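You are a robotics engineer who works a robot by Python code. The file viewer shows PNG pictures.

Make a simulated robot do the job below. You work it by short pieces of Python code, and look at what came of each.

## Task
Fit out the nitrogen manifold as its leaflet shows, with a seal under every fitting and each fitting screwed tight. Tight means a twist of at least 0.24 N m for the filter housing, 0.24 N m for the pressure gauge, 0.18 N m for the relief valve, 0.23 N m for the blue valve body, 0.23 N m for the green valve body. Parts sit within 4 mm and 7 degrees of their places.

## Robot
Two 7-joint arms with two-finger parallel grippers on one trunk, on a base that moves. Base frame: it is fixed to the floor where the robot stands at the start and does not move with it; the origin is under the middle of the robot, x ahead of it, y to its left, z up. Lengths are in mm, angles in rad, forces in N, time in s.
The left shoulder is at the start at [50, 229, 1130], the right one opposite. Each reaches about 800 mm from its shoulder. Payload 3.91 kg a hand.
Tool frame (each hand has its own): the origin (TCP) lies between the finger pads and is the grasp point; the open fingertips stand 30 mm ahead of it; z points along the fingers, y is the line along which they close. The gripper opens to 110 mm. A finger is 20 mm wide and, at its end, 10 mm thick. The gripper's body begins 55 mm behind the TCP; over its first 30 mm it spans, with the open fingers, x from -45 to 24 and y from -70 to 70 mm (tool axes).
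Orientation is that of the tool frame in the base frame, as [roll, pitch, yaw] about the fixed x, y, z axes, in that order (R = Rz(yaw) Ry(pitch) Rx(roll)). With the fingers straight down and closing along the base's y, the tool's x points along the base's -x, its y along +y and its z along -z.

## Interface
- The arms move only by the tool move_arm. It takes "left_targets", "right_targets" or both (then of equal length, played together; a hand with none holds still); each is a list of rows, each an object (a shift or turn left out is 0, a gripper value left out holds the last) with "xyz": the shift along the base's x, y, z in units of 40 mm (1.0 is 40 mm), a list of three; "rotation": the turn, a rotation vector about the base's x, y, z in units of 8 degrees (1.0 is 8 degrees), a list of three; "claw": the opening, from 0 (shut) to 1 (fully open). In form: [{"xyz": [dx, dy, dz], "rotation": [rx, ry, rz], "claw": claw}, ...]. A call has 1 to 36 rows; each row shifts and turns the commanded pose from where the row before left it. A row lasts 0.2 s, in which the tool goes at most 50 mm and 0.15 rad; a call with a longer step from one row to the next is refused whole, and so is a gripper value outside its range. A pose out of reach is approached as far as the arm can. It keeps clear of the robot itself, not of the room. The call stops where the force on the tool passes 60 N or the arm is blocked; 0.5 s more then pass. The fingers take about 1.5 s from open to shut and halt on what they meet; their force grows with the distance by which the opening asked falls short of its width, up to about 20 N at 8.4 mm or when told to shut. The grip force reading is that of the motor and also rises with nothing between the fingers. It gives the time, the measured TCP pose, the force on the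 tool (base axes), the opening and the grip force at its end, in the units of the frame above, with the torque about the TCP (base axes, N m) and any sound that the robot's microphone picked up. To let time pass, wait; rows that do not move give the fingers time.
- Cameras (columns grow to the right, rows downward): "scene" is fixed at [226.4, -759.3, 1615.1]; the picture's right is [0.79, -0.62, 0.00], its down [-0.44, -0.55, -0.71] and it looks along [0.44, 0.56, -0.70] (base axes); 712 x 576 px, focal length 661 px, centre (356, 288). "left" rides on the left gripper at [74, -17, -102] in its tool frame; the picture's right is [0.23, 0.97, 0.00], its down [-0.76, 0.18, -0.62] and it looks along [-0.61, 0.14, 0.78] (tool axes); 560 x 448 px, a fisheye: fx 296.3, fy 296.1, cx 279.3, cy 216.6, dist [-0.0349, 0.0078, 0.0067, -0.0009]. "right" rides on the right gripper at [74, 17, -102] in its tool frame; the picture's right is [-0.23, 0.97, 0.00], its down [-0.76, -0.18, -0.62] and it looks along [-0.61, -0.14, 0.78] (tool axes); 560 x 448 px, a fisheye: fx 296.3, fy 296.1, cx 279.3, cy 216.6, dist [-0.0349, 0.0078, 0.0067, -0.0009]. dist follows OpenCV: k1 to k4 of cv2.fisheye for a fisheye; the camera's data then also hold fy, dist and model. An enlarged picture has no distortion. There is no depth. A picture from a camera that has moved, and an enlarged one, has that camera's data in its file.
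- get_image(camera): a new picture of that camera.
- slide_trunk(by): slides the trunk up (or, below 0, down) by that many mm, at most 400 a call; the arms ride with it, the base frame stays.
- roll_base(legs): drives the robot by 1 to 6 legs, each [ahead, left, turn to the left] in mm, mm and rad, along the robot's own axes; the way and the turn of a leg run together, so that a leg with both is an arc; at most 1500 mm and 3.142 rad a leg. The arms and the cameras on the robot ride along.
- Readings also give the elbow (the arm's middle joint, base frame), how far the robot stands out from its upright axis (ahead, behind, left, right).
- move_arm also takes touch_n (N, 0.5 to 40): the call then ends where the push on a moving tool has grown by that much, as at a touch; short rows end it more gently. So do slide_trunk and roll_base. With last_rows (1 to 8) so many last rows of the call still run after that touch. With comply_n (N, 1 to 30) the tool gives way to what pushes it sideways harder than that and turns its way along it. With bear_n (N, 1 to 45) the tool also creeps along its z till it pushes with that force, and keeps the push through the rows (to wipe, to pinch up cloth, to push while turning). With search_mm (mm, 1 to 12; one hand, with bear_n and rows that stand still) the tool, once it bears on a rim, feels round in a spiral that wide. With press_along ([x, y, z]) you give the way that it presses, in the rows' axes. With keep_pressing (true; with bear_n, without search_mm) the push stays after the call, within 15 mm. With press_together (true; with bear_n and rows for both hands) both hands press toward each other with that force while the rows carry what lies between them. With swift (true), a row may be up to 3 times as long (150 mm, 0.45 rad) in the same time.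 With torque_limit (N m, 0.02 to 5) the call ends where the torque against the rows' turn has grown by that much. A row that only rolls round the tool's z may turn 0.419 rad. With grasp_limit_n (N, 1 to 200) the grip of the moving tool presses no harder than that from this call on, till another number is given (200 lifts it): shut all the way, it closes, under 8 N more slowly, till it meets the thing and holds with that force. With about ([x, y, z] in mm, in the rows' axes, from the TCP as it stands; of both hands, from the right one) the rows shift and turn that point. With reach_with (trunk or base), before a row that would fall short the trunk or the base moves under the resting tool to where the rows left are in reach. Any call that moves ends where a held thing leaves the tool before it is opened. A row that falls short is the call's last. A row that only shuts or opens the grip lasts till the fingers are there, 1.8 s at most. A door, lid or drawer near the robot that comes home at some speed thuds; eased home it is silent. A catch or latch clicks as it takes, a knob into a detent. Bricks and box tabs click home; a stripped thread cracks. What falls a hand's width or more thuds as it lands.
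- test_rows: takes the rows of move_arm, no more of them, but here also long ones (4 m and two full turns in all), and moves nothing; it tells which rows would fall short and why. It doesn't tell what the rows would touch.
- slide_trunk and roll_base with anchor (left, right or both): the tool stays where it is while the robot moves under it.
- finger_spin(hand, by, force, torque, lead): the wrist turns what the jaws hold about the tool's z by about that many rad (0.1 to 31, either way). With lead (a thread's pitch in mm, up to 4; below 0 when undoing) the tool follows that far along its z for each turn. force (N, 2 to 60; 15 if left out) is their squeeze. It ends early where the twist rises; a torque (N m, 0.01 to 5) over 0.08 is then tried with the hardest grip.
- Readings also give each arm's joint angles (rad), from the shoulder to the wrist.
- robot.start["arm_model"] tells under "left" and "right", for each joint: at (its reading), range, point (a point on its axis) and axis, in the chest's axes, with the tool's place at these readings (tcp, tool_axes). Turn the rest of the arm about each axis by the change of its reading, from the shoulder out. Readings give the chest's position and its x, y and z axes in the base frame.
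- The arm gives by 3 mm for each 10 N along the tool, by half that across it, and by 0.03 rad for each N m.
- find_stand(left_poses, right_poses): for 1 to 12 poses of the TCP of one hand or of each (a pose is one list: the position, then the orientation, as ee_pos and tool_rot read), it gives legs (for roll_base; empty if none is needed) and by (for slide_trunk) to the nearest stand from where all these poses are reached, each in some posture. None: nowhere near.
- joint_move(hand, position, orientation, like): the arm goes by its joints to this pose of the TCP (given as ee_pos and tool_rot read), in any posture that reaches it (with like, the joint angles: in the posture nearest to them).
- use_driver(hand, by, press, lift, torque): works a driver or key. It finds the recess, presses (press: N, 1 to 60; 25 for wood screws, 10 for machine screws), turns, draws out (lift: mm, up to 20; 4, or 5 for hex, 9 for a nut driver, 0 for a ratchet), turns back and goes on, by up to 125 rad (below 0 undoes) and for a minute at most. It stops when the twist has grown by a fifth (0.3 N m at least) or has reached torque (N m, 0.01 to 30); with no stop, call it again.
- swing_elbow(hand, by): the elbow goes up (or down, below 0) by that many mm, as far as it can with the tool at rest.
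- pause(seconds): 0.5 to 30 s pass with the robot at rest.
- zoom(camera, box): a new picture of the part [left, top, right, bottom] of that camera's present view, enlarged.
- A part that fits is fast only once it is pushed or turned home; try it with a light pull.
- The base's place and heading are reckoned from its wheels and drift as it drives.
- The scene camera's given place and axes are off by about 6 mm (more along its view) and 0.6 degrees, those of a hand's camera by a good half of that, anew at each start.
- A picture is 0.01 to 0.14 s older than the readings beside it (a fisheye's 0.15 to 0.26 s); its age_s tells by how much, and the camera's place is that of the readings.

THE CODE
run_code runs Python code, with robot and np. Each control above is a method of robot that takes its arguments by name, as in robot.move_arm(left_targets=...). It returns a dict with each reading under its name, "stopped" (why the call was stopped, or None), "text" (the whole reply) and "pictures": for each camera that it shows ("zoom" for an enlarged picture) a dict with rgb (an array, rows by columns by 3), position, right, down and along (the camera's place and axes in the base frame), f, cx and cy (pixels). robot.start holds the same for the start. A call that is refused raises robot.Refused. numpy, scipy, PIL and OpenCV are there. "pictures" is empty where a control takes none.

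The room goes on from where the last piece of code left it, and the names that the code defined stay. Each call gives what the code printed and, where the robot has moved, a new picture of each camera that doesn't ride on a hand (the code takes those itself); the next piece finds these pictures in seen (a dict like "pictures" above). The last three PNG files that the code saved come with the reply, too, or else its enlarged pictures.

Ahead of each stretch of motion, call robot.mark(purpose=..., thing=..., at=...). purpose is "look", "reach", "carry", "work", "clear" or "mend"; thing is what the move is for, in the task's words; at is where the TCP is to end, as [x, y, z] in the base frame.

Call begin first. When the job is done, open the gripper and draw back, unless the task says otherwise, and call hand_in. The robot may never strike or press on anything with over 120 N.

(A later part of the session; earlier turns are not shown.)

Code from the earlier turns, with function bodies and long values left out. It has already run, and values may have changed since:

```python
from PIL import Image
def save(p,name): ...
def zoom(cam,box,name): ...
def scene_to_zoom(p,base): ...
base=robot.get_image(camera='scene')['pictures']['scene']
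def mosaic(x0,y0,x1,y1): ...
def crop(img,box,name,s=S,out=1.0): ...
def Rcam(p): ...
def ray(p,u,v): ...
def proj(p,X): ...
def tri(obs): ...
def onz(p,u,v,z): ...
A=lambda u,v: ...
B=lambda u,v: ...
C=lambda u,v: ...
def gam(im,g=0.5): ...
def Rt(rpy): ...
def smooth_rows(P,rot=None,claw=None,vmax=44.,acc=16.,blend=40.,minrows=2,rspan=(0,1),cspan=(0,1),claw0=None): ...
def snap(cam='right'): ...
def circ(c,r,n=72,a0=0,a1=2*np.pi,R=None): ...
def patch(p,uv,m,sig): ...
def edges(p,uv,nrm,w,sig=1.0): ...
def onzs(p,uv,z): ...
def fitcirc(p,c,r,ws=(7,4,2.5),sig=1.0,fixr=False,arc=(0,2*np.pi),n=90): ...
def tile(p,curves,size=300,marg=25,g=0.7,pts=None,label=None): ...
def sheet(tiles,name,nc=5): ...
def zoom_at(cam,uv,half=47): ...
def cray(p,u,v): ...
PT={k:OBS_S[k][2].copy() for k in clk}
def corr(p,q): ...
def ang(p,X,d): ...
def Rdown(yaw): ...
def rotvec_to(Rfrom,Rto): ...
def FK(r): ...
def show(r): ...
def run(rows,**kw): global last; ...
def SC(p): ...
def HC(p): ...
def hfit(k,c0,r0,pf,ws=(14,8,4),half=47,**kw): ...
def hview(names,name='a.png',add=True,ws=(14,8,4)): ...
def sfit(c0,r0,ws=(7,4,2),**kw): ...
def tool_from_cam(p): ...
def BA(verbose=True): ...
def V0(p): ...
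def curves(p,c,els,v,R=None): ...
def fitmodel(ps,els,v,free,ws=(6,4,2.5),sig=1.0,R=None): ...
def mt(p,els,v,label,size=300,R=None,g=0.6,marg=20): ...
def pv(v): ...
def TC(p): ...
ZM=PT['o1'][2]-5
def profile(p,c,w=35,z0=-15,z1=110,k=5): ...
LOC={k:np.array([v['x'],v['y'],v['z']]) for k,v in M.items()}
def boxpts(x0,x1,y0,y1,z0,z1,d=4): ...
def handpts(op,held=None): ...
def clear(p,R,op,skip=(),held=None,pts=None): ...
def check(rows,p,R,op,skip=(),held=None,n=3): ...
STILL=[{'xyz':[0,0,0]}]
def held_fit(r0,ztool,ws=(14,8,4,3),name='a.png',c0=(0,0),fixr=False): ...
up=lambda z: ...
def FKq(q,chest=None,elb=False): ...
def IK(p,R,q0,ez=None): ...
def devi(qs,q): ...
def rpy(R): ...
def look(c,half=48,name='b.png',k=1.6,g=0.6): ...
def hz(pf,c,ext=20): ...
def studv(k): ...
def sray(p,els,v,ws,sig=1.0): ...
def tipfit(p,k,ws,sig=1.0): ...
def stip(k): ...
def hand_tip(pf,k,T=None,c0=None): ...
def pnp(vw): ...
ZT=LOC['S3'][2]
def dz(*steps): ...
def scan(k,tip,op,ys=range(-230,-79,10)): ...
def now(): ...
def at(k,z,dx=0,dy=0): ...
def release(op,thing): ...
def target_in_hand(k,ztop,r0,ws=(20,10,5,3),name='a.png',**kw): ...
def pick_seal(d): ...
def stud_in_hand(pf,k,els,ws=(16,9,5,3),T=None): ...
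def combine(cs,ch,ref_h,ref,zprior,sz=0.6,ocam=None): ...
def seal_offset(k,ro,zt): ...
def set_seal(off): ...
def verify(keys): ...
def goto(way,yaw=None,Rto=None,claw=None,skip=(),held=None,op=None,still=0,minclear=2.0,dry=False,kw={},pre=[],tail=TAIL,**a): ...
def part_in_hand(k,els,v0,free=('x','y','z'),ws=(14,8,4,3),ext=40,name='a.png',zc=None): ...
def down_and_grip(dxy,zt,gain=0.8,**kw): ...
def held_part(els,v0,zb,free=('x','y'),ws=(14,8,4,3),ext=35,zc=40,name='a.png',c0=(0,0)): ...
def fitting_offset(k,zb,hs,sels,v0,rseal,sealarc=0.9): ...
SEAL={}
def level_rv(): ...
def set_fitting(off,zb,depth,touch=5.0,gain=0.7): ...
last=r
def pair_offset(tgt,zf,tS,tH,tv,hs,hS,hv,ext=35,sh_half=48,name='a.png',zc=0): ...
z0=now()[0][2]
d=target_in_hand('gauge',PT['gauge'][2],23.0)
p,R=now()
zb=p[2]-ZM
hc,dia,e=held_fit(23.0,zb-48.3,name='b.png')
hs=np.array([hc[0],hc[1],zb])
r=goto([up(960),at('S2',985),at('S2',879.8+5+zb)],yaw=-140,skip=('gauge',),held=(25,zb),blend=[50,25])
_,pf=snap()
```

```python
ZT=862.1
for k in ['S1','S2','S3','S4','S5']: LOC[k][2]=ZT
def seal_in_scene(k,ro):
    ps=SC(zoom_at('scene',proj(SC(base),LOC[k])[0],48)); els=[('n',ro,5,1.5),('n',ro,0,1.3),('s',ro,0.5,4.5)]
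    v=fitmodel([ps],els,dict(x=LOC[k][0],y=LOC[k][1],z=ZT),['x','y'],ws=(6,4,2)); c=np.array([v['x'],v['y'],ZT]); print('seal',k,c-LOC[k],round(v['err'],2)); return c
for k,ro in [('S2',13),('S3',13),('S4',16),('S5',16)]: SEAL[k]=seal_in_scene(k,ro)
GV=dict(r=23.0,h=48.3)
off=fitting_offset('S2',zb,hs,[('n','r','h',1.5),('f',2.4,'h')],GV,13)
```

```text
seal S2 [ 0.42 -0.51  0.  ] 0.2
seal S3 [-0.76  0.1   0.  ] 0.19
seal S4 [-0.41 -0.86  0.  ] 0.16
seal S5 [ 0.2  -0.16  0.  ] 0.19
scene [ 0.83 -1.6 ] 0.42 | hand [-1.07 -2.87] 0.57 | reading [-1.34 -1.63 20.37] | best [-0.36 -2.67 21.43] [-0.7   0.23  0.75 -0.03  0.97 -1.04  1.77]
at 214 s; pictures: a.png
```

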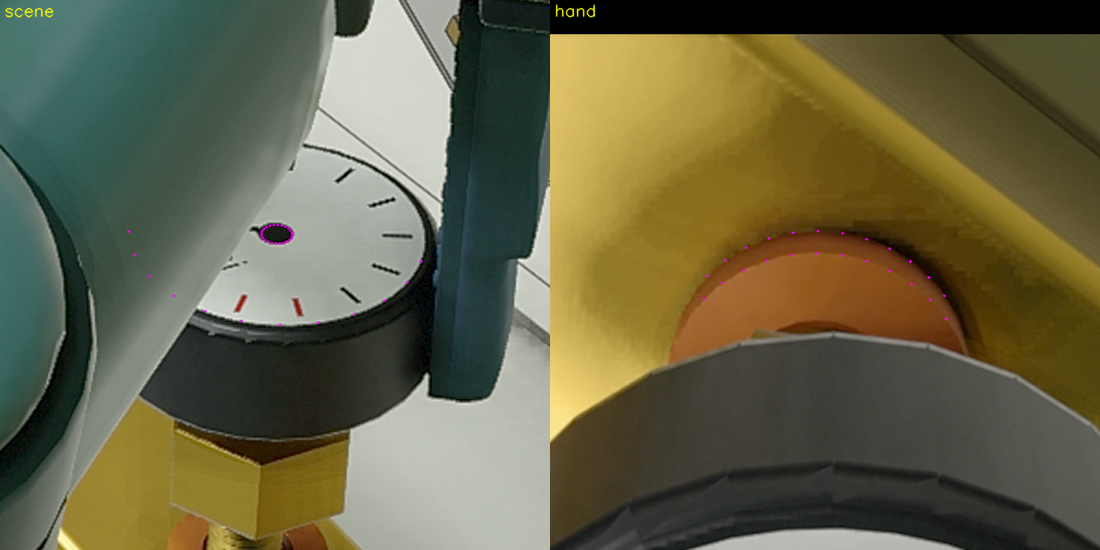

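```python
def nudge(off,down=2.0,gain=0.85):
    return run([{'xyz':[-gain*off[0]/40,-gain*off[1]/40,-down*0.4/40]},{'xyz':[0,0,-down*0.6/40]}]+STILL*2)
r=nudge(off); off=fitting_offset('S2',zb,hs,[('n','r','h',1.5),('f',2.4,'h')],GV,13)
```

```text
t 215.3 pos [867.2, -90.1, 938.9] cmd [866.72 -89.62 940.29] yaw/tilt [-140.12   -0.     -0.03] F [-0.8, 0.2, -1.1] T [-0.02, 0.0, 0.01] open 51.1 grip 19.8 j [1.461, 0.496, -1.389, 1.171, -1.709, 1.651, -0.038] chest [288.5, 103.2, 1134.1]  
   > right joints allow a turn about the tool's z of: [2.967, -2.967]
scene [-0.24 -0.95] 0.46 | hand [-0.85 -0.51] 1.03 | reading [-0.56 -0.02 19.66] | best [-0.41 -0.77 20.63] [-1.03  0.71  1.5  -0.84  0.14 -0.75  1.62]
at 215 s; pictures: scene, a.png
```

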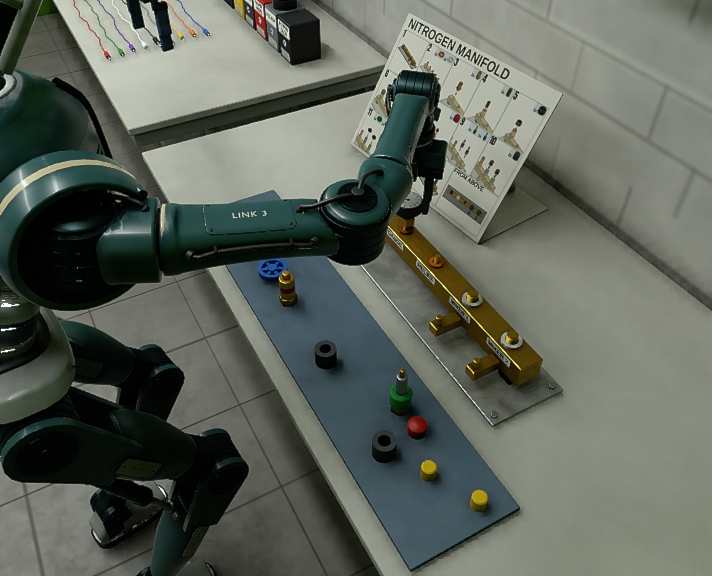

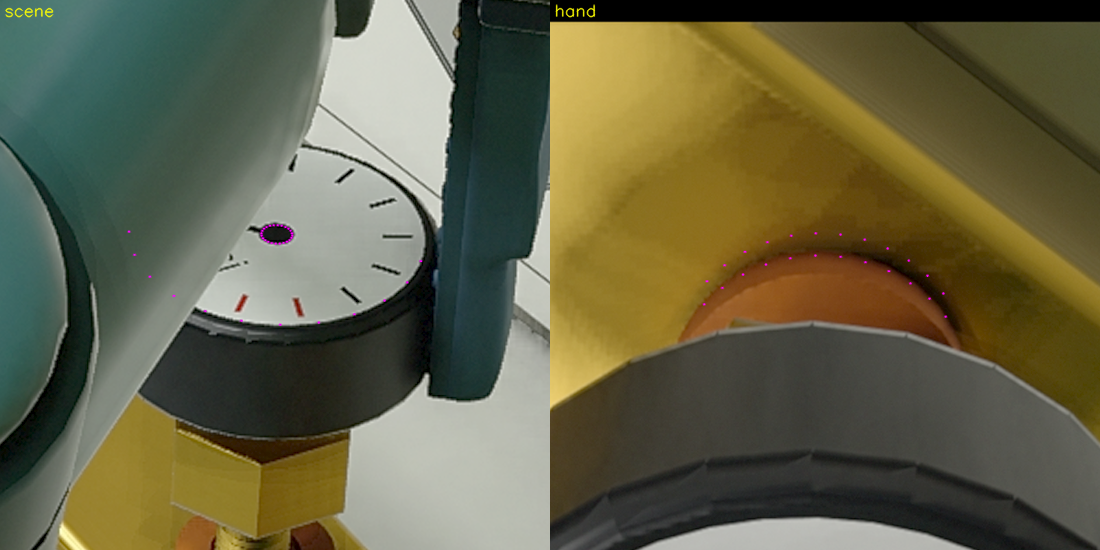

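```python
r=set_fitting(np.array([0.4,0.1,19.5]),zb,15); zs=look(LOC['S2']+[0,0,25],name='a.png'); print(held_fit(23.0,zb-48.3,name=None))
```

```text
t 218.1 pos [866.6, -89.6, 927.9] cmd [866.38 -89.67 925.29] yaw/tilt [-140.12    0.      0.03] F [0.6, 0.5, -0.4] T [-0.08, -0.05, -0.03] open 51.1 grip 19.2 j [1.445, 0.497, -1.396, 1.175, -1.717, 1.634, -0.038] chest [288.4, 103.2, 1134.0] STOP stopped in row 11 (right hand): the force on the tool changed by as much as was asked; the commanded pose now lies on the row's line, as far along as the tool got
   > right joints allow a turn about the tool's z of: [2.967, -2.967]
   > stopped in row 11 (right hand): the force on the tool changed by as much as was asked; the commanded pose now lies on the row's line, as far along as the tool got
went down 11.54358826651628 base above manifold 7.956411733483719 [866.18 -90.55 927.7 ]
(array([-0.98, -0.15,  9.19]), np.float64(46.232652272417425), np.float64(0.12714242775145185))
at 218 s; pictures: scene, a.png
```

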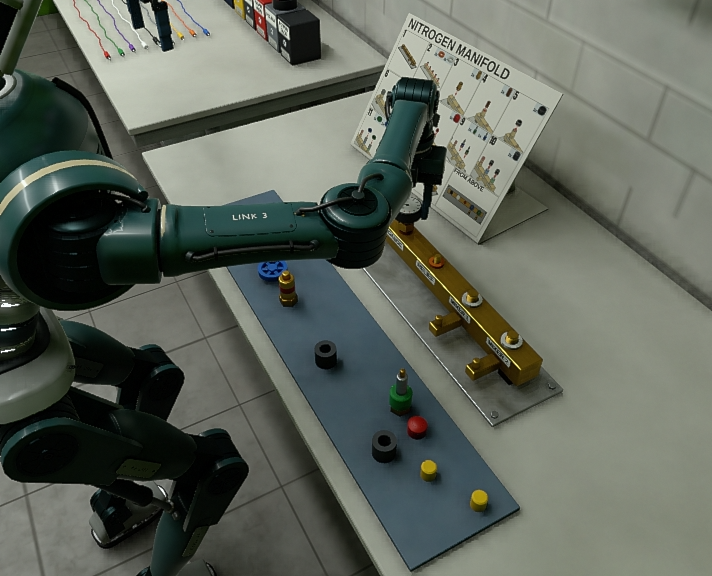

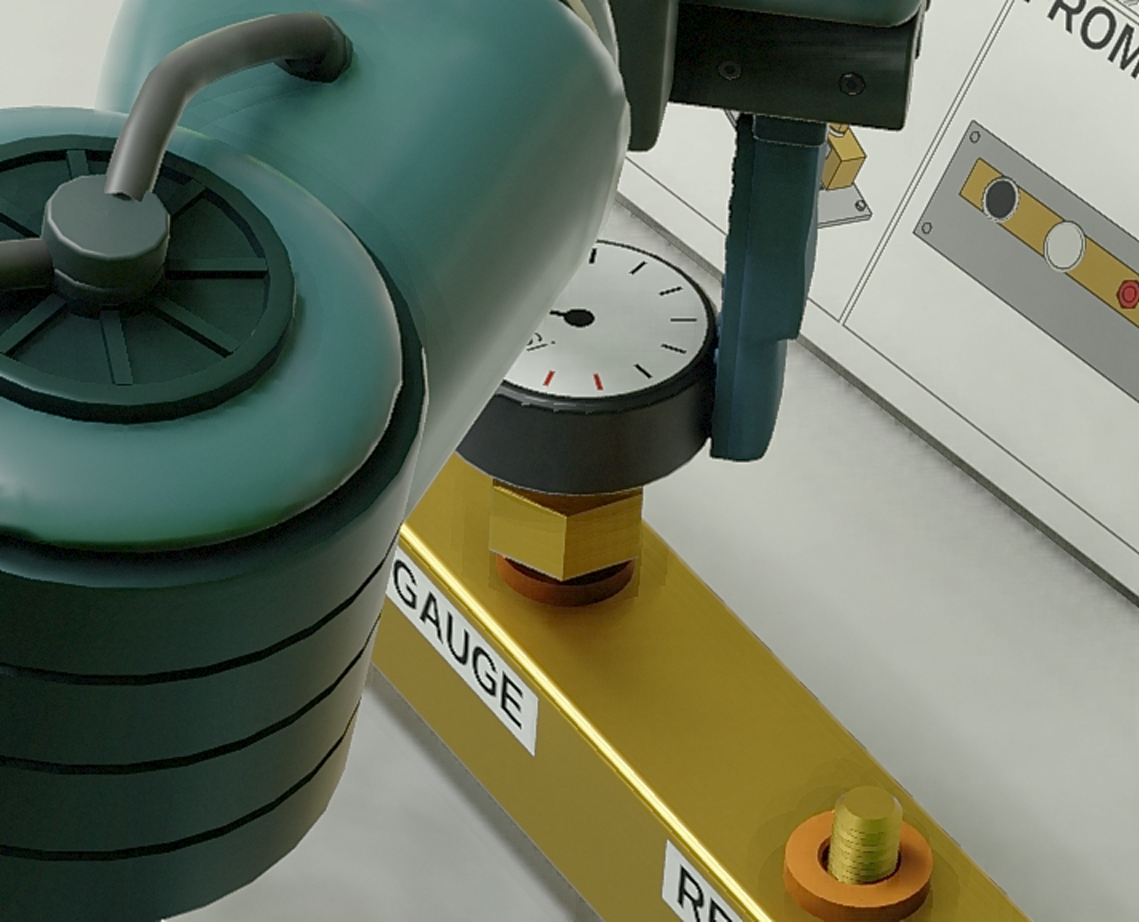

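```python
robot.mark(purpose='work',thing='screw the pressure gauge tight',at=at('S2',ZT+4+zb))
r=robot.finger_spin(hand='right',by=27,torque=0.32,lead=1.5); last=r; show(r); print(now()[0])
zs=look(LOC['S2']+[0,0,25],name='a.png')
print(pv(fitmodel([zs],[('n',23,48.3,1.2),('f',2.4,48.3)],dict(x=LOC['S2'][0],y=LOC['S2'][1],z=866),['z'],ws=(8,5,3))))
```

```text
t 290.3 pos [866.5, -91.6, 923.3] cmd [866.38 -89.67 925.29] yaw/tilt [-100.47   -0.69   -0.44] F [0.2, -0.4, 0.1] T [0.03, -0.01, -0.01] open 65.5 grip 0.1 j [1.449, 0.494, -1.421, 1.166, -1.709, 1.627, -0.73] chest [288.4, 103.2, 1134.1] STOP the twist at the wrist rose to the torque asked for
   > fingers rolled: 18.78
   > strokes: 9
   > stopped: the twist at the wrist rose to the torque asked for
[866.22 -91.96 923.29]
{'x': 866.41, 'y': -91.89, 'z': 866.34, 'err': 0.49}
at 290 s; pictures: scene, a.png
```

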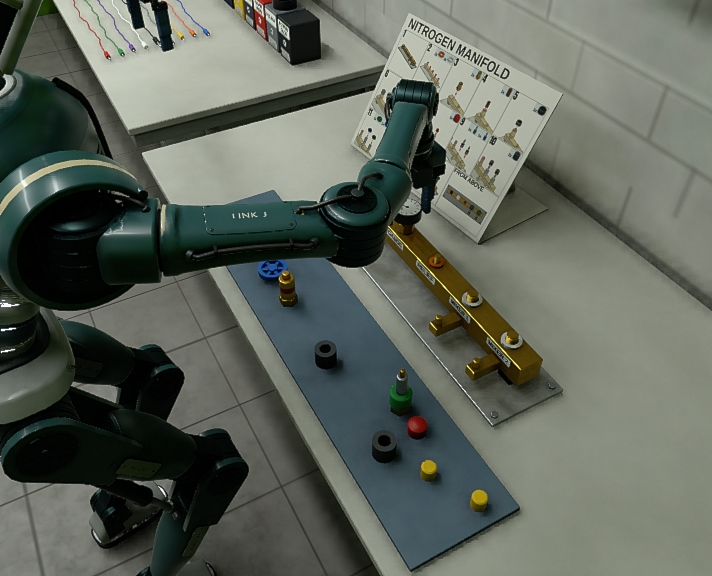

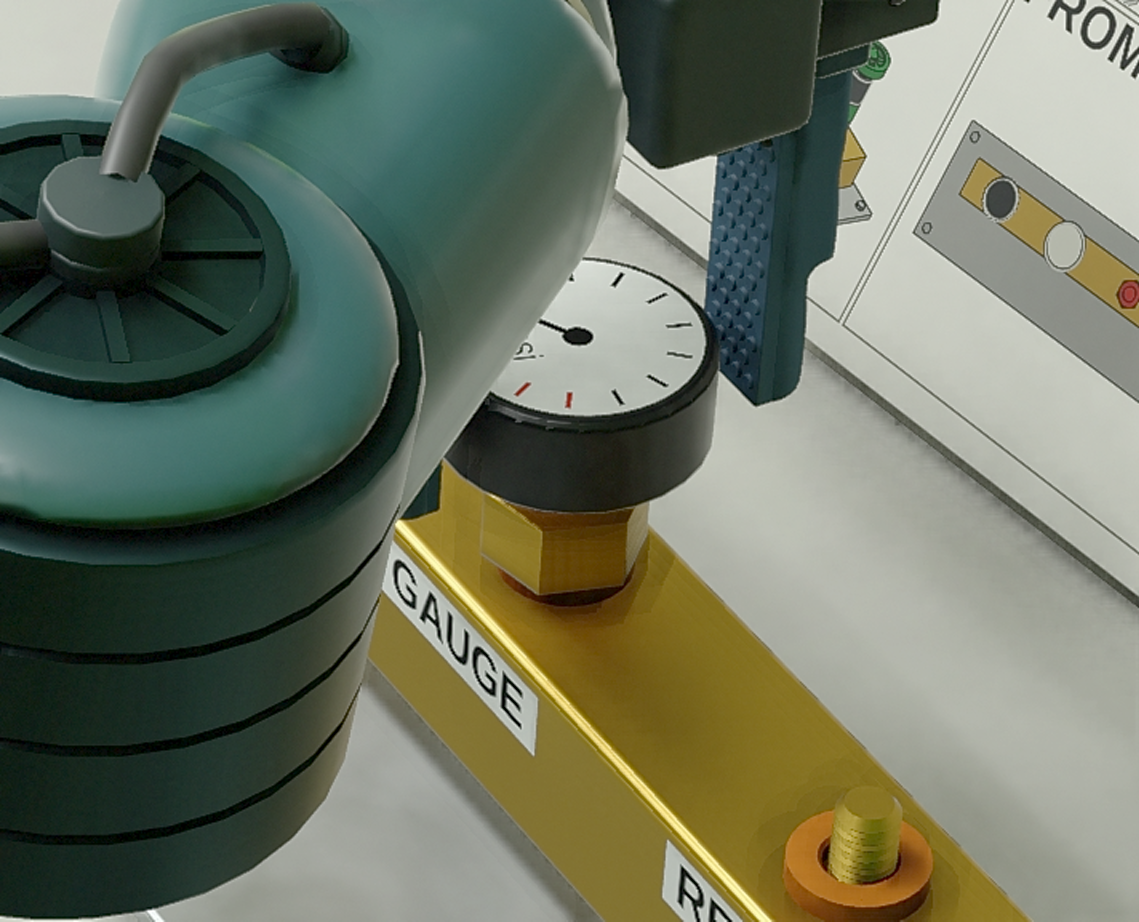

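```python
LOC['gauge']=LOC['S2']+[0,0,4.0]
scan('rel',19,40)
robot.mark(purpose='reach',thing='relief valve',at=at('rel',ZM+49))
r=goto([up(985),at('rel',975),at('rel',ZM+66+30-6)],yaw=-140,claw=42/110,op=56,skip=('bar',),blend=[25,40],cspan=(0.3,1),rspan=(0.2,1))
RL=[('s','r',20,50),('n','r','h1',1.2),('n','r','h2',1.2),('b','r-0.4','hb-0.8',0.7)]; RV=dict(r=13.0,h1=30.1,h2=41.9,hb=55)
d,v=part_in_hand('rel',RL,RV,ext=35)
```

```text
rel [(-230, 18), (-220, 16), (-210, 15), (-200, 16), (-190, 17), (-180, 15), (-170, 15), (-160, 17), (-150, 20), (-140, 24), (-130, 29), (-120, 33), (-110, 37), (-100, 39), (-90, 36), (-80, 32)]
16 rows {'gauge': 2.1, 'rel': 15.8, 'S2': 24.9, 'o1': 31.9, 'bw': 47.1} 
t 293.6 pos [626.1, -62.6, 898.5] cmd [628.92 -64.19 897.58] yaw/tilt [-139.84    0.34   -0.03] F [-0.4, -0.3, 0.4] T [0.0, 0.01, 0.02] open 42.3 grip 0.0 j [1.307, 0.876, -1.447, 2.251, -1.756, 1.611, 0.654] chest [289.1, 104.3, 1131.6]  
   > right joints allow a turn about the tool's z of: [2.443, -3.665]
rel fixed z [ 0.87 -0.37  0.  ] free [ 1.43 -0.19  1.43] {'err': 1.03} | rel tool [  2.05   0.37 -87.97] by reading [  1.52  -0.87 -90.12]
at 294 s; pictures: scene, a.png
```

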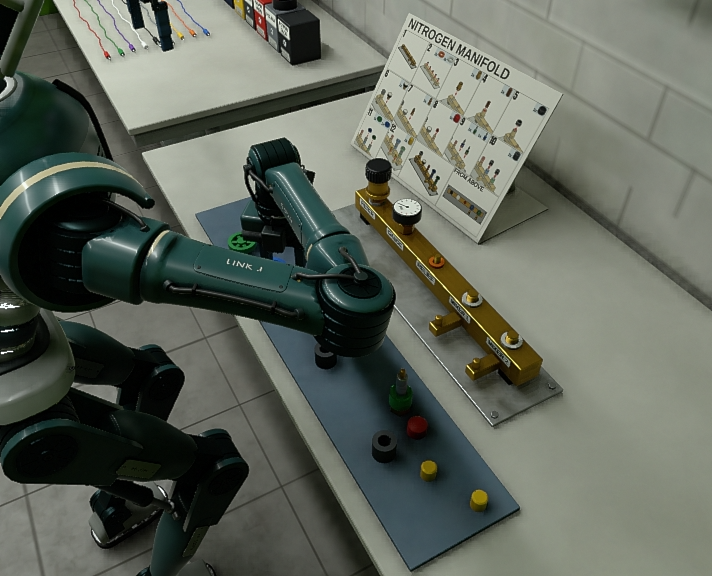

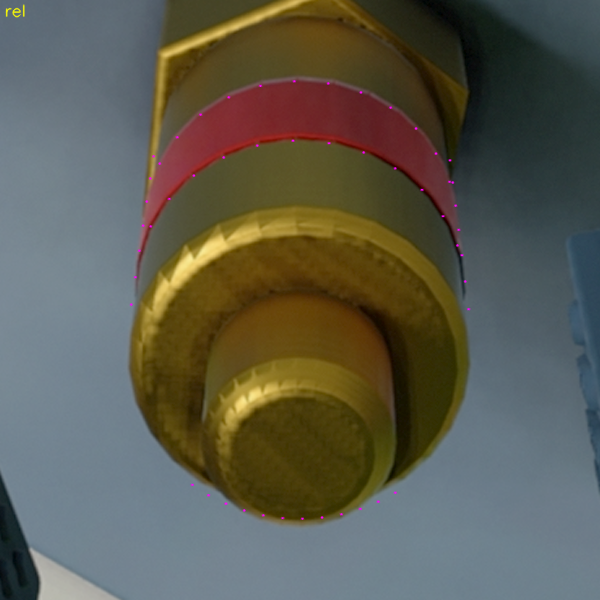

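```python
RL=[('s','r',30,50),('n','r','h1',1.2),('n','r','h2',1.2)]
d,v=part_in_hand('rel',RL,RV,ext=35,free=('x','y'),name=None)
r=down_and_grip(d[:2],ZM+50,gain=0.7); p,R=now(); zb=p[2]-ZM; print(p,zb)
RH=[('n','r','h1',0.9),('n','r','h2',0.9),('s',7,57,63),('n',7,55,1.0)]
hs,e=held_part(RH,RV,zb,zc=40,ext=35,name='b.png'); print(hs,e)
assert 22<last['right_opening']<28
robot.mark(purpose='carry',thing='relief valve to the RELIEF stud',at=at('S3',ZT+8+zb))
r=goto([up(950),at('S3',975),at('S3',879.8+5+zb)],yaw=-140,skip=('rel',),held=(17.5,zb),blend=[50,25])
def fitting_offset(k,zb,hs,sels,v0,rseal,sealarc=0.9):
    _,pf=snap(); T=[]; t,R=tool_from_cam(pf); p,_=now(); ch=t+R@np.array([hs[0],hs[1],zb])
    ps=SC(zoom_at('scene',proj(SC(base),ch+[0,0,15])[0],48)); v=fitmodel([ps],sels,{**v0,'x':ch[0],'y':ch[1],'z':ch[2]},['x','y'],ws=(8,5,3,2)); cs=np.array([v['x'],v['y'],v['z']]); T.append(mt(ps,sels,v,'scene',size=550,marg=90))
    ph=hz(pf,LOC[k]+[0,0,12],30); els=[('n',rseal,5,sealarc),('n',rseal,0,sealarc)]; us=[]
    for s in (-1.8,0,1.8):
        q=SEAL[k]+s*R[:,0]; us.append(fitmodel([ph],els,dict(x=q[0],y=q[1],z=ZT),['x','y'],ws=(9,6,4,3),sig=1.5))
    def strength(u):
        g=[]
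        for q in curves(ph,np.array([u['x'],u['y'],ZT]),els,u):
            uv=proj(ph,q); tg=np.gradient(uv,axis=0); n=np.c_[tg[:,1],-tg[:,0]]; n/=np.linalg.norm(n,axis=1)[:,None]; g.append(np.median(edges(ph,uv,n,2,1.5)[1]))
        return min(g)
    u=max(us,key=strength); sh=np.array([u['x'],u['y'],ZT+3]); T.append(mt(ph,els,u,'hand',size=550,marg=110))
    c,res=combine(cs if v['err']<0.7 else None,ch,sh,np.r_[SEAL[k][:2],ZT+3],p-t,sz=1.0,ocam=HC(pf)['position'])
    print('scene',(cs-LOC[k])[:2],round(v['err'],2),'| hand',(ch-sh+np.r_[SEAL[k][:2],0]-LOC[k])[:2],round(u['err'],2),'| reading',(p+R@np.array([hs[0],hs[1],zb])-LOC[k]),'| best',c-LOC[k],res)
    sheet(T,'a.png',2); return c-LOC[k]
RS=[('n','r','h1',1.0),('n','r','h2',1.0),('s',7,58,63)]
off=fitting_offset('S3',zb,hs,RS,RV,13)
```

```text
rel fixed z [ 0.95 -0.48  0.  ] free [ 0.96 -0.48  0.  ] {'err': 0.76} | rel tool [  1.58   0.08 -89.4 ] by reading [  1.52  -0.87 -90.12]
t 295.8 pos [629.2, -62.7, 857.1] cmd [628.51 -63.27 857.58] yaw/tilt [-139.84   -0.17    0.03] F [0.4, -0.7, -0.5] T [-0.01, 0.02, 0.0] open 25.0 grip 19.9 j [1.229, 0.862, -1.504, 2.208, -1.864, 1.552, 0.635] chest [289.1, 104.3, 1131.6]  
   > right joints allow a turn about the tool's z of: [2.443, -3.665]
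[629.76 -63.45 857.19] 49.60905978151061
[-1.   -0.05 49.61] 0.41
16 rows {'S3': 5.5, 'o2': 17.2, 'bar': 22.7, 'bw': 26.3, 'gauge': 51.3} 
t 299.1 pos [851.1, -190.6, 936.0] cmd [ 850.58 -190.74  934.41] yaw/tilt [-139.84   -0.23    0.03] F [-0.2, 0.9, -1.1] T [0.01, 0.02, 0.0] open 24.9 grip 20.1 j [1.424, 0.723, -1.36, 1.251, -1.714, 1.648, -0.195] chest [290.0, 103.1, 1138.1]  
   > right joints allow a turn about the tool's z of: [3.142, -2.793]
scene [ 0.53 -1.41] 0.32 | hand [-0.11 -1.57] 0.38 | reading [-0.19 -1.15 24.01] | best [ 0.16 -1.62 24.45] [-0.35  0.35  0.42 -0.39  0.35 -0.47  0.45]
at 299 s; pictures: scene, b.png, a.png
```

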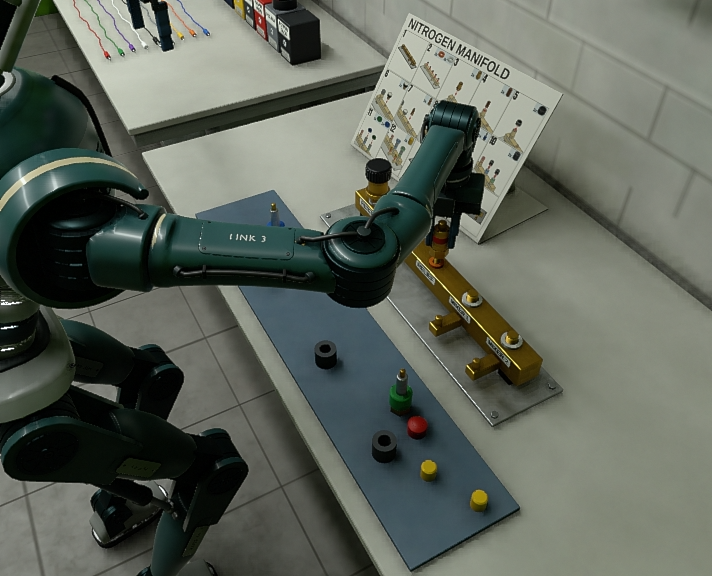

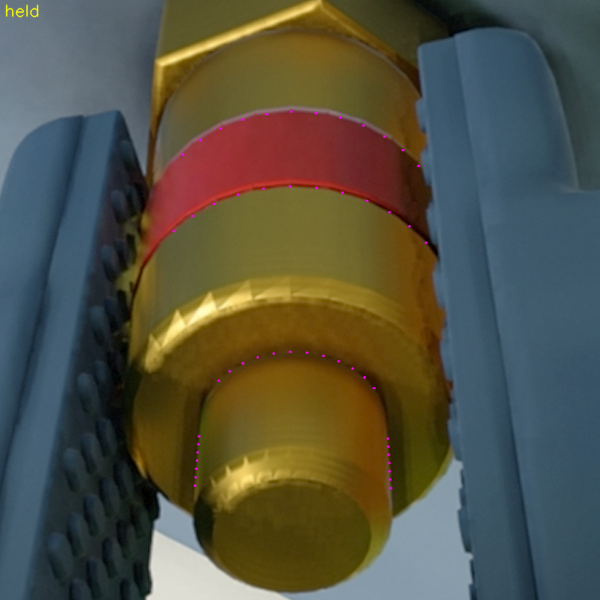

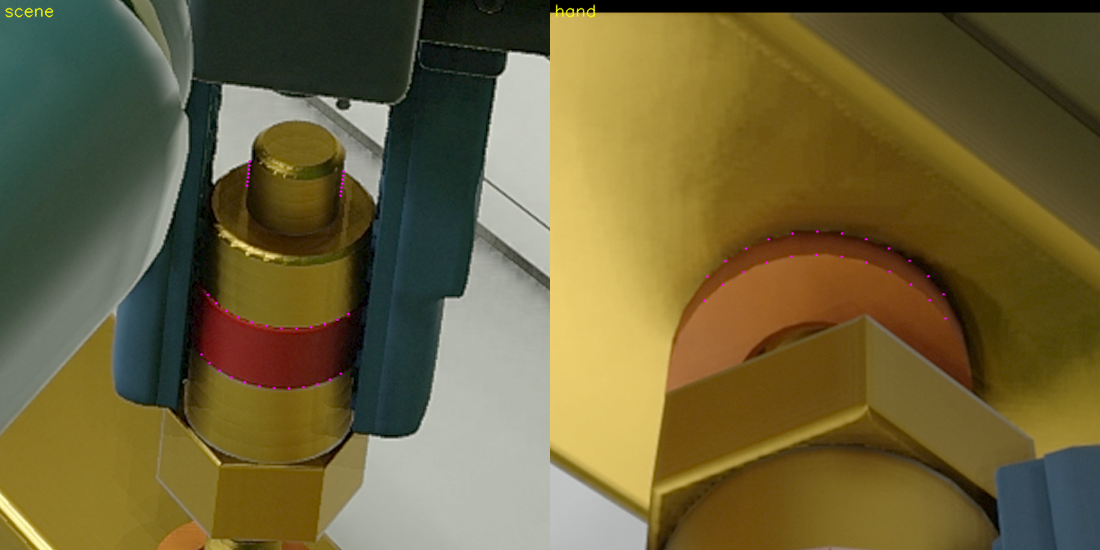

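```python
z0=now()[0][2]; r=set_fitting(off,zb,20); hb=off[2]-(z0-now()[0][2]); print(held_part(RH,RV,zb,zc=40,ext=35,name=None))
assert hb<9.8
robot.mark(purpose='work',thing='screw the relief valve tight',at=at('S3',ZT+4+zb))
r=robot.finger_spin(hand='right',by=27,torque=0.26,lead=1.5); last=r; show(r); print(now()[0])
zs=look(LOC['S3']+[0,0,25],name='a.png')
print(pv(fitmodel([zs],RS,dict(RV,x=LOC['S3'][0],y=LOC['S3'][1],z=866),['z'],ws=(8,5,3))))
```

```text
t 302.1 pos [850.5, -188.3, 920.0] cmd [ 850.34 -189.71  914.41] yaw/tilt [-139.84    0.23    0.03] F [-0.5, 0.4, 0.2] T [-0.06, 0.01, 0.01] open 24.9 grip 19.8 j [1.398, 0.728, -1.363, 1.26, -1.721, 1.616, -0.192] chest [289.8, 103.2, 1138.0] STOP stopped in row 12 (right hand): the force on the tool changed by as much as was asked; the commanded pose now lies on the row's line, as far along as the tool got
   > right joints allow a turn about the tool's z of: [3.142, -2.793]
   > stopped in row 12 (right hand): the force on the tool changed by as much as was asked; the commanded pose now lies on the row's line, as far along as the tool got
went down 15.148438693989647 base above manifold 9.305023178943088 [ 850.9  -189.07  920.56]
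(array([-0.85, -0.15, 49.61]), 0.47)
t 375.6 pos [850.1, -190.0, 914.8] cmd [ 850.34 -189.71  914.41] yaw/tilt [-111.36    0.06    0.03] F [0.1, 0.3, 0.0] T [0.01, -0.01, 0.02] open 39.2 grip 0.1 j [1.344, 0.723, -1.286, 1.26, -1.772, 1.642, -0.696] chest [289.9, 103.2, 1138.1] STOP the twist at the wrist rose to the torque asked for
   > fingers rolled: 19.373
   > strokes: 9
   > stopped: the twist at the wrist rose to the torque asked for
[ 850.14 -191.01  915.5 ]
{'r': 13.0, 'h1': 30.1, 'h2': 41.9, 'hb': 55.0, 'x': 850.58, 'y': -190.74, 'z': 867.18, 'err': 0.34}
at 376 s; pictures: scene, a.png
```

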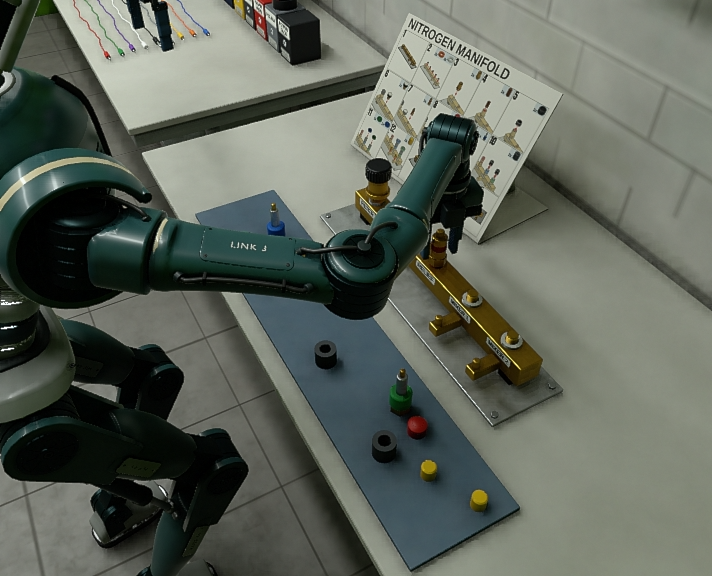

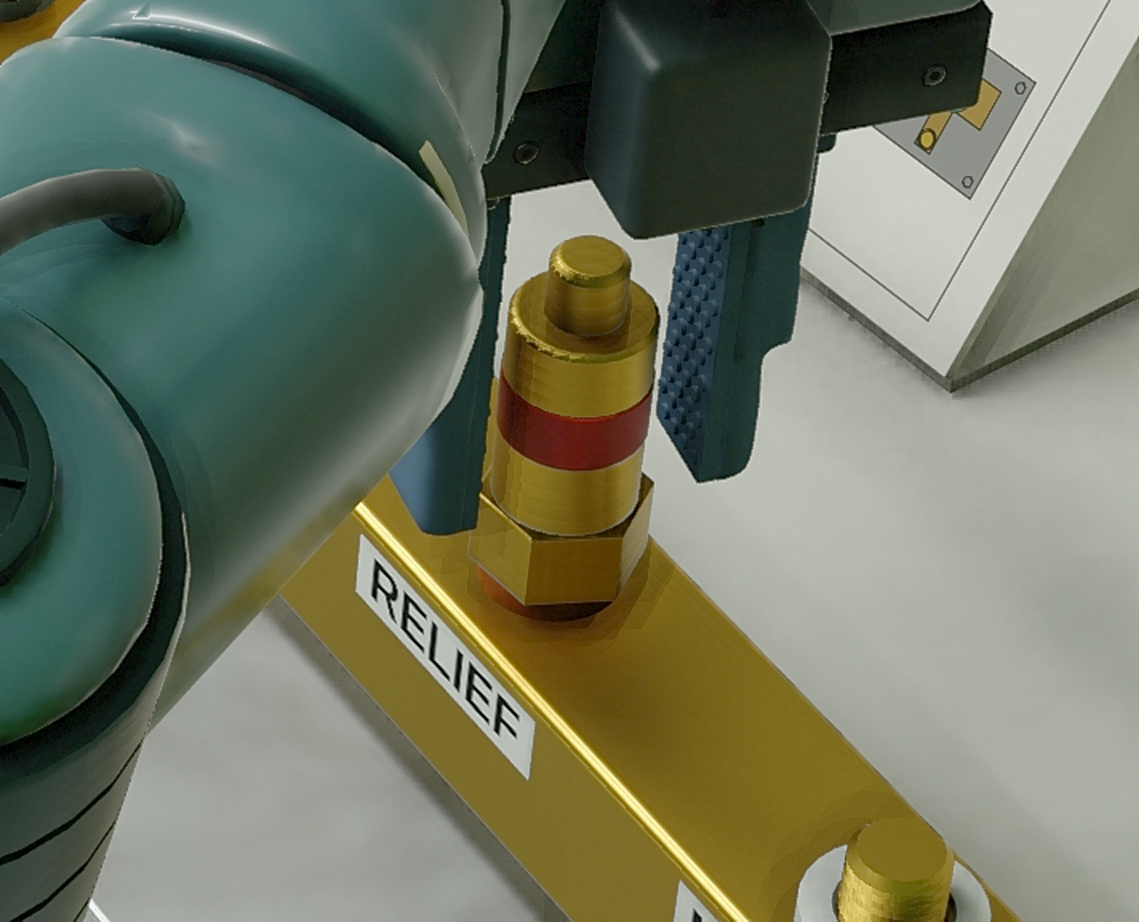

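```python
LOC['rel']=LOC['S3']+[0,0,4.8]
verify(['red','gv','s2','y1','y2'])
for tip in (4,8,12): scan('red',tip,38,range(-300,-39,10))
print(clear(LOC['red']+[0,0,38],Rdown(-90),38),LOC['red'],LOC['gv'])
T=[]
for k,els,v0 in [('red',[('s','r',2,12),('n','r-0.2',0.2)],dict(r=14)),('gv',[('s','r',17,36),('n','r',15),('s',8,48,72)],dict(r=16.4)),('y1',[('s','r',2,14),('n','r-0.2',0.2)],dict(r=10.5)),('y2',[('s','r',2,14),('n','r-0.2',0.2)],dict(r=10.5)),('s2',[('f',17,30)],{}),('s1',[('f',17,30)],{})]:
    ps=SC(zoom_at('scene',proj(SC(base),LOC[k]+[0,0,20])[0],48)); v=fitmodel([ps],els,{**v0,'x':LOC[k][0],'y':LOC[k][1],'z':ZM},['x','y']); c=np.array([v['x'],v['y'],ZM]); print(k,c-LOC[k],round(v['err'],2)); LOC[k]=c; T.append(mt(ps,els,v,k,marg=50))
sheet(T,'a.png',3)
```

```text
match {'red': 0.98, 'gv': 0.74, 's2': 0.98, 'y1': 0.91, 'y2': 0.98}
red [(-300, 5), (-290, 5), (-280, 5), (-270, 5), (-260, 5), (-250, 5), (-240, 5), (-230, 3), (-220, -2), (-210, -5), (-200, -4), (-190, -3), (-180, -4), (-170, -5), (-160, -3), (-150, 1), (-140, 7), (-130, 11), (-120, 9), (-110, 7), (-100, 8), (-90, 9), (-80, 8), (-70, 8), (-60, 8), (-50, 3), (-40, -2)]
red [(-300, 9), (-290, 9), (-280, 9), (-270, 9), (-260, 9), (-250, 9), (-240, 8), (-230, 3), (-220, -2), (-210, -4), (-200, -4), (-190, -3), (-180, -4), (-170, -4), (-160, -3), (-150, 1), (-140, 7), (-130, 11), (-120, 10), (-110, 9), (-100, 10), (-90, 11), (-80, 10), (-70, 9), (-60, 8), (-50, 3), (-40, -2)]
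red [(-300, 12), (-290, 12), (-280, 13), (-270, 13), (-260, 12), (-250, 12), (-240, 8), (-230, 3), (-220, 0), (-210, -2), (-200, -1), (-190, 0), (-180, -1), (-170, -2), (-160, -1), (-150, 1), (-140, 7), (-130, 11), (-120, 12), (-110, 12), (-100, 13), (-90, 13), (-80, 12), (-70, 12), (-60, 8), (-50, 3), (-40, 0)]
{'O1': 120.56789442896597, 'O2': 69.2661588148353, 'gv': 18.8205223199774, 'red': 5.053630003926564, 'y1': 40.82448655854055, 'y2': 108.36504060730141, 's2': 11.048270255668786, 's1': 113.91876431589934, 'bar': 96.88660159556609} [ 628.89 -394.96  807.58] [ 636.05 -348.97  807.58]
red [-0.74 -0.25  0.  ] 0.15
gv [-0.54 -0.31  0.  ] 0.38
y1 [-0.66 -0.2   0.  ] 0.19
y2 [-0.88 -0.12  0.  ] 0.23
s2 [0.01 0.01 0.  ] 0.1
s1 [-0.22 -0.11  0.  ] 0.12
at 376 s; pictures: a.png
```

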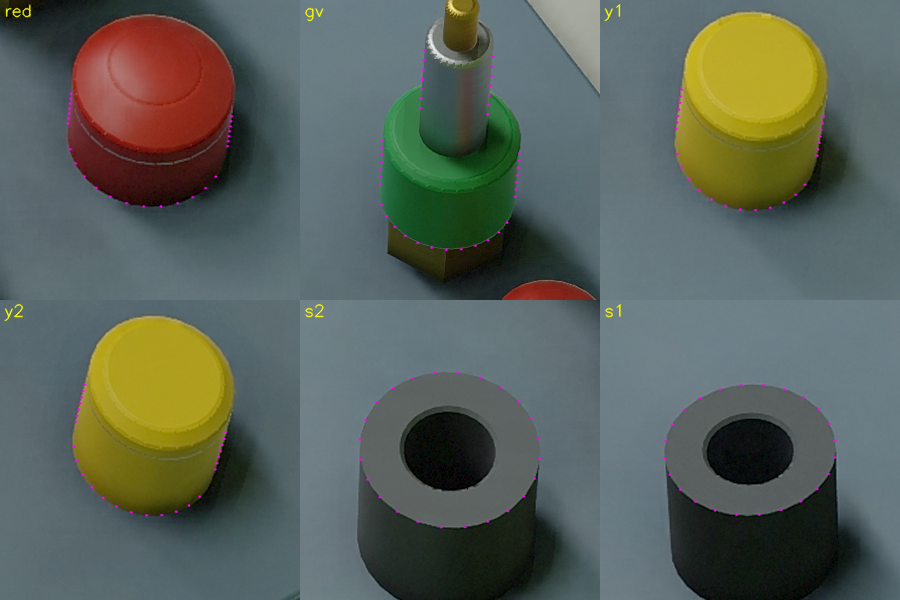

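```python
robot.mark(purpose='reach',thing='red cap',at=at('red',ZM+35))
r=goto([up(995),at('red',965),at('red',ZM+25+30+2)],yaw=-128,claw=39/110,skip=('bar',),blend=[20,35],rspan=(0.2,0.8))
RC=[('s','r',3,15),('n','r-0.2',0.2,1.0),('b','r-0.2',18.5,1.0)]; RCV=dict(r=14.0)
d,v=part_in_hand('red',RC,RCV,ext=30,free=('x','y'))
```

```text
18 rows {'red': 5.9, 'rel': 6.2, 'S3': 13.8, 's2': 13.8, 'gv': 14.2} 
t 379.3 pos [627.0, -394.0, 864.7] cmd [ 628.15 -395.21  864.58] yaw/tilt [-127.63    0.06    0.03] F [-0.1, 0.8, -0.5] T [0.01, 0.01, 0.01] open 39.2 grip 0.0 j [1.075, 1.63, -1.337, 1.843, -1.614, 1.307, -0.695] chest [289.9, 104.7, 1128.8]  
   > right joints allow a turn about the tool's z of: [3.665, -2.269]
red fixed z [0.01 1.86 0.  ] free [0.05 1.88 0.  ] {'err': 0.89} | rel tool [  0.81   0.55 -56.2 ] by reading [  0.59  -1.77 -56.75]
at 379 s; pictures: scene, a.png
```

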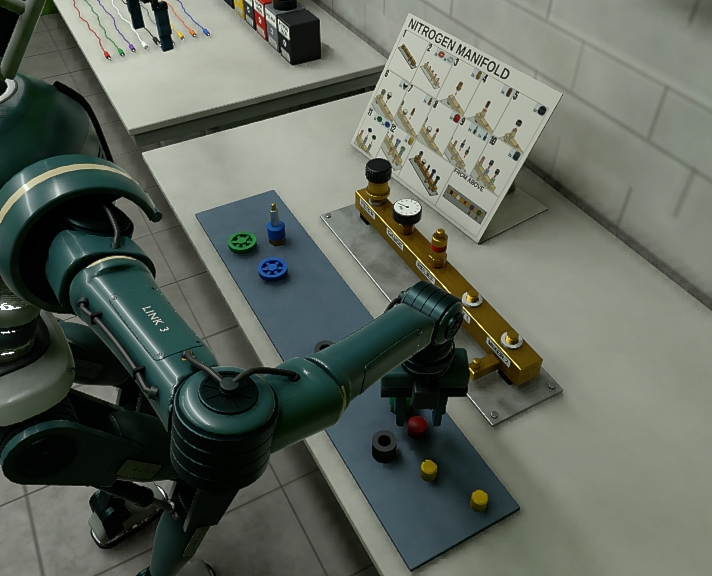

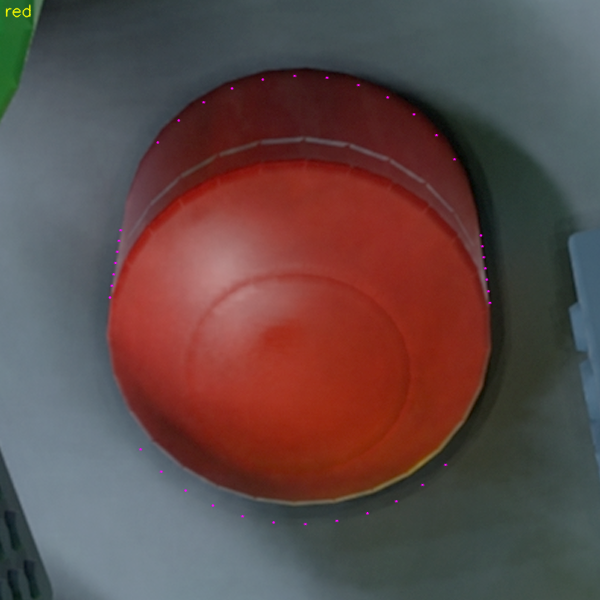

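```python
RC=[('s','r',3,15),('n','r-0.1',0.2,1.0),('n','r-0.1','hs',1.2)]
d,v=part_in_hand('red',RC,dict(r=13.9,hs=17.5),ext=30,free=('x','y','hs','r'),name=None); RCV=dict(r=v['r'],hs=v['hs'])
r=down_and_grip(d[:2],ZM+34.5,gain=0.7); p,R=now(); zb=p[2]-ZM; print(p,zb)
RCH=[('n','r-0.1',0.2,0.9),('n','r-0.1','hs',0.9)]
hs,e=held_part(RCH,RCV,zb,zc=15,ext=30,name='b.png'); print(hs,e)
assert 24<last['right_opening']<30
robot.mark(purpose='carry',thing='red cap onto the relief valve',at=at('S3',LOC['rel'][2]+55+zb))
ZN=LOC['rel'][2]+69
r=goto([up(960),at('S3',ZN+42+zb),at('S3',ZN+5+zb)],yaw=-138,skip=('red',),held=(14,zb),blend=[35,18])
off=pair_offset(LOC['rel'],45,None,[('n','r','h1',1.0),('n','r','h2',1.0)],RV,hs,[('n','r-0.1',0.2,0.9),('n','r-0.1','hs',0.9)],RCV,zc=25)
```

```text
red fixed z [0.44 2.22 0.  ] free [0.6  2.31 0.  ] {'r': 13.81, 'err': 0.33} | rel tool [  1.36   0.98 -56.2 ] by reading [  0.59  -1.77 -56.75]
t 381.1 pos [628.3, -393.2, 841.1] cmd [ 628.51 -392.75  842.08] yaw/tilt [-127.69    0.06    0.03] F [0.2, -0.5, 0.9] T [-0.01, 0.02, -0.03] open 27.1 grip 19.6 j [1.037, 1.606, -1.365, 1.82, -1.637, 1.246, -0.688] chest [290.0, 104.7, 1128.8]  
   > right joints allow a turn about the tool's z of: [3.665, -2.269]
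[ 628.47 -393.26  841.77] 34.18659090353776
[-0.44  0.07 34.19] 0.48
18 rows {'rel': 7.0, 'gv': 10.9, 's2': 15.5, 'y1': 47.4, 'gauge': 60.9} 
t 384.8 pos [850.3, -191.7, 975.7] cmd [ 850.58 -190.74  975.09] yaw/tilt [-138.     -0.23    0.09] F [-0.3, 0.3, 0.3] T [0.0, 0.01, -0.03] open 27.1 grip 19.8 j [1.419, 0.705, -1.197, 1.253, -1.773, 1.796, -0.234] chest [289.2, 104.2, 1134.0]  
   > right joints allow a turn about the tool's z of: [3.316, -2.793]
scene [-1.76 -3.35] 0.29 0 target in scene [0. 0.] | hand [ 0.23 -1.53] 0.3 | reading [-0.22 -1.26 75.19] | best [-0.35 -1.96 74.48] [-0.15  0.36  0.26 -0.33 -0.13 -0.7  -0.71]
at 385 s; pictures: scene, b.png, a.png
```

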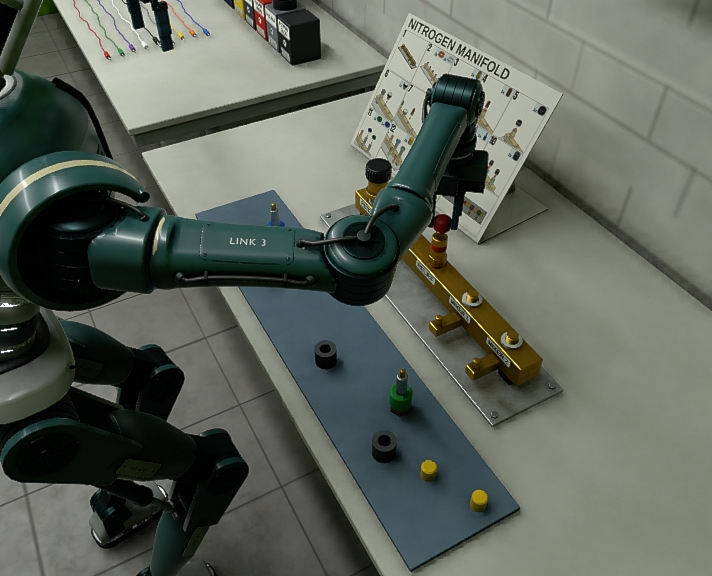

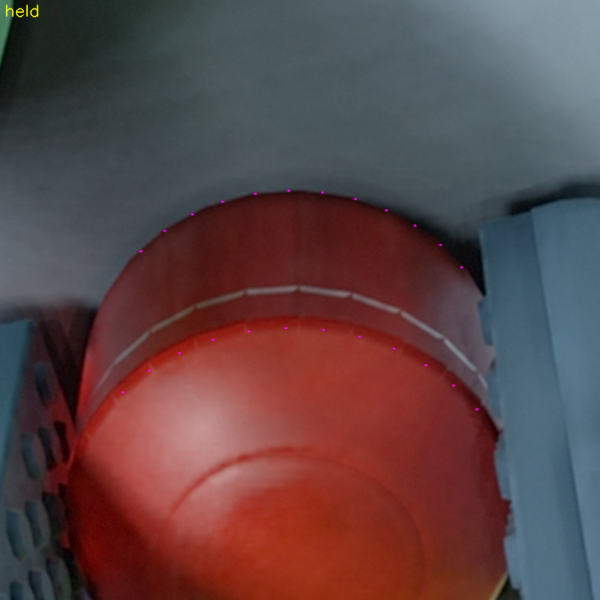

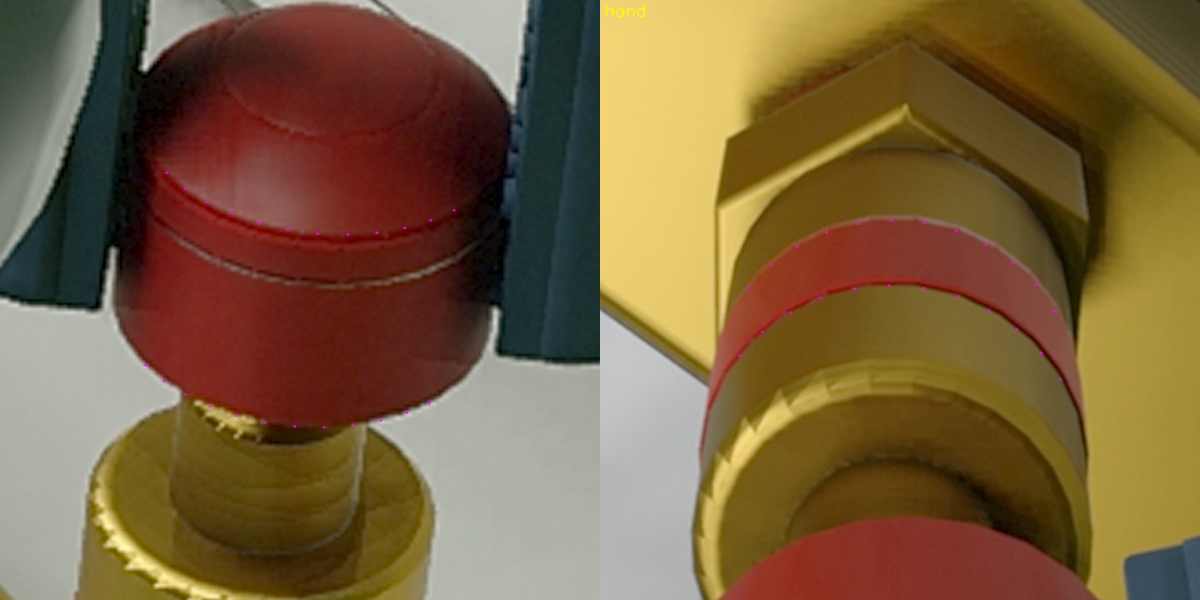

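```python
def push_on(off,zb,depth,touch=8.0,gain=0.75,extra=5.0):
    rv,p,R=level_rv(); rv*=0.7; dxy=-gain*off[:2]-np.cross(rv,R@np.array([0,0,zb]))[:2]
    rest=depth+extra-5; n=int(np.ceil(rest/2.2))
    rows=[{'xyz':[dxy[0]/40,dxy[1]/40,-1.0/40],'rotation':(rv/np.radians(8)).tolist()}]+dz(-2,-2)+dz(*[-rest/n]*n)+STILL
    r=run(rows,touch_n=touch); p2=now()[0]; print('went down',round(p[2]-p2[2],1),'of',round(depth,1),p2); return r
r=push_on(off,zb,off[2]-55); zs=look(LOC['rel']+[0,0,50],name='a.png'); print(held_part(RCH,RCV,zb,zc=15,ext=30,name='b.png'))
```

```text
t 388.0 pos [850.5, -189.4, 955.2] cmd [ 850.76 -189.35  950.61] yaw/tilt [-137.89    0.29   -0.15] F [-2.9, 2.1, 2.4] T [-0.02, 0.05, 0.02] open 27.1 grip 20.1 j [1.384, 0.709, -1.204, 1.26, -1.782, 1.754, -0.234] chest [288.8, 104.6, 1133.9] STOP stopped in row 13 (right hand): the force on the tool changed by as much as was asked; the commanded pose now lies on the row's line, as far along as the tool got
   > right joints allow a turn about the tool's z of: [3.316, -2.793]
   > heard: snap
   > stopped in row 13 (right hand): the force on the tool changed by as much as was asked; the commanded pose now lies on the row's line, as far along as the tool got
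went down 20.3 of 19.5 [ 850.32 -189.52  956.01]
(array([-0.4 ,  0.03, 34.19]), 0.31)
at 388 s; pictures: scene, a.png, b.png
```

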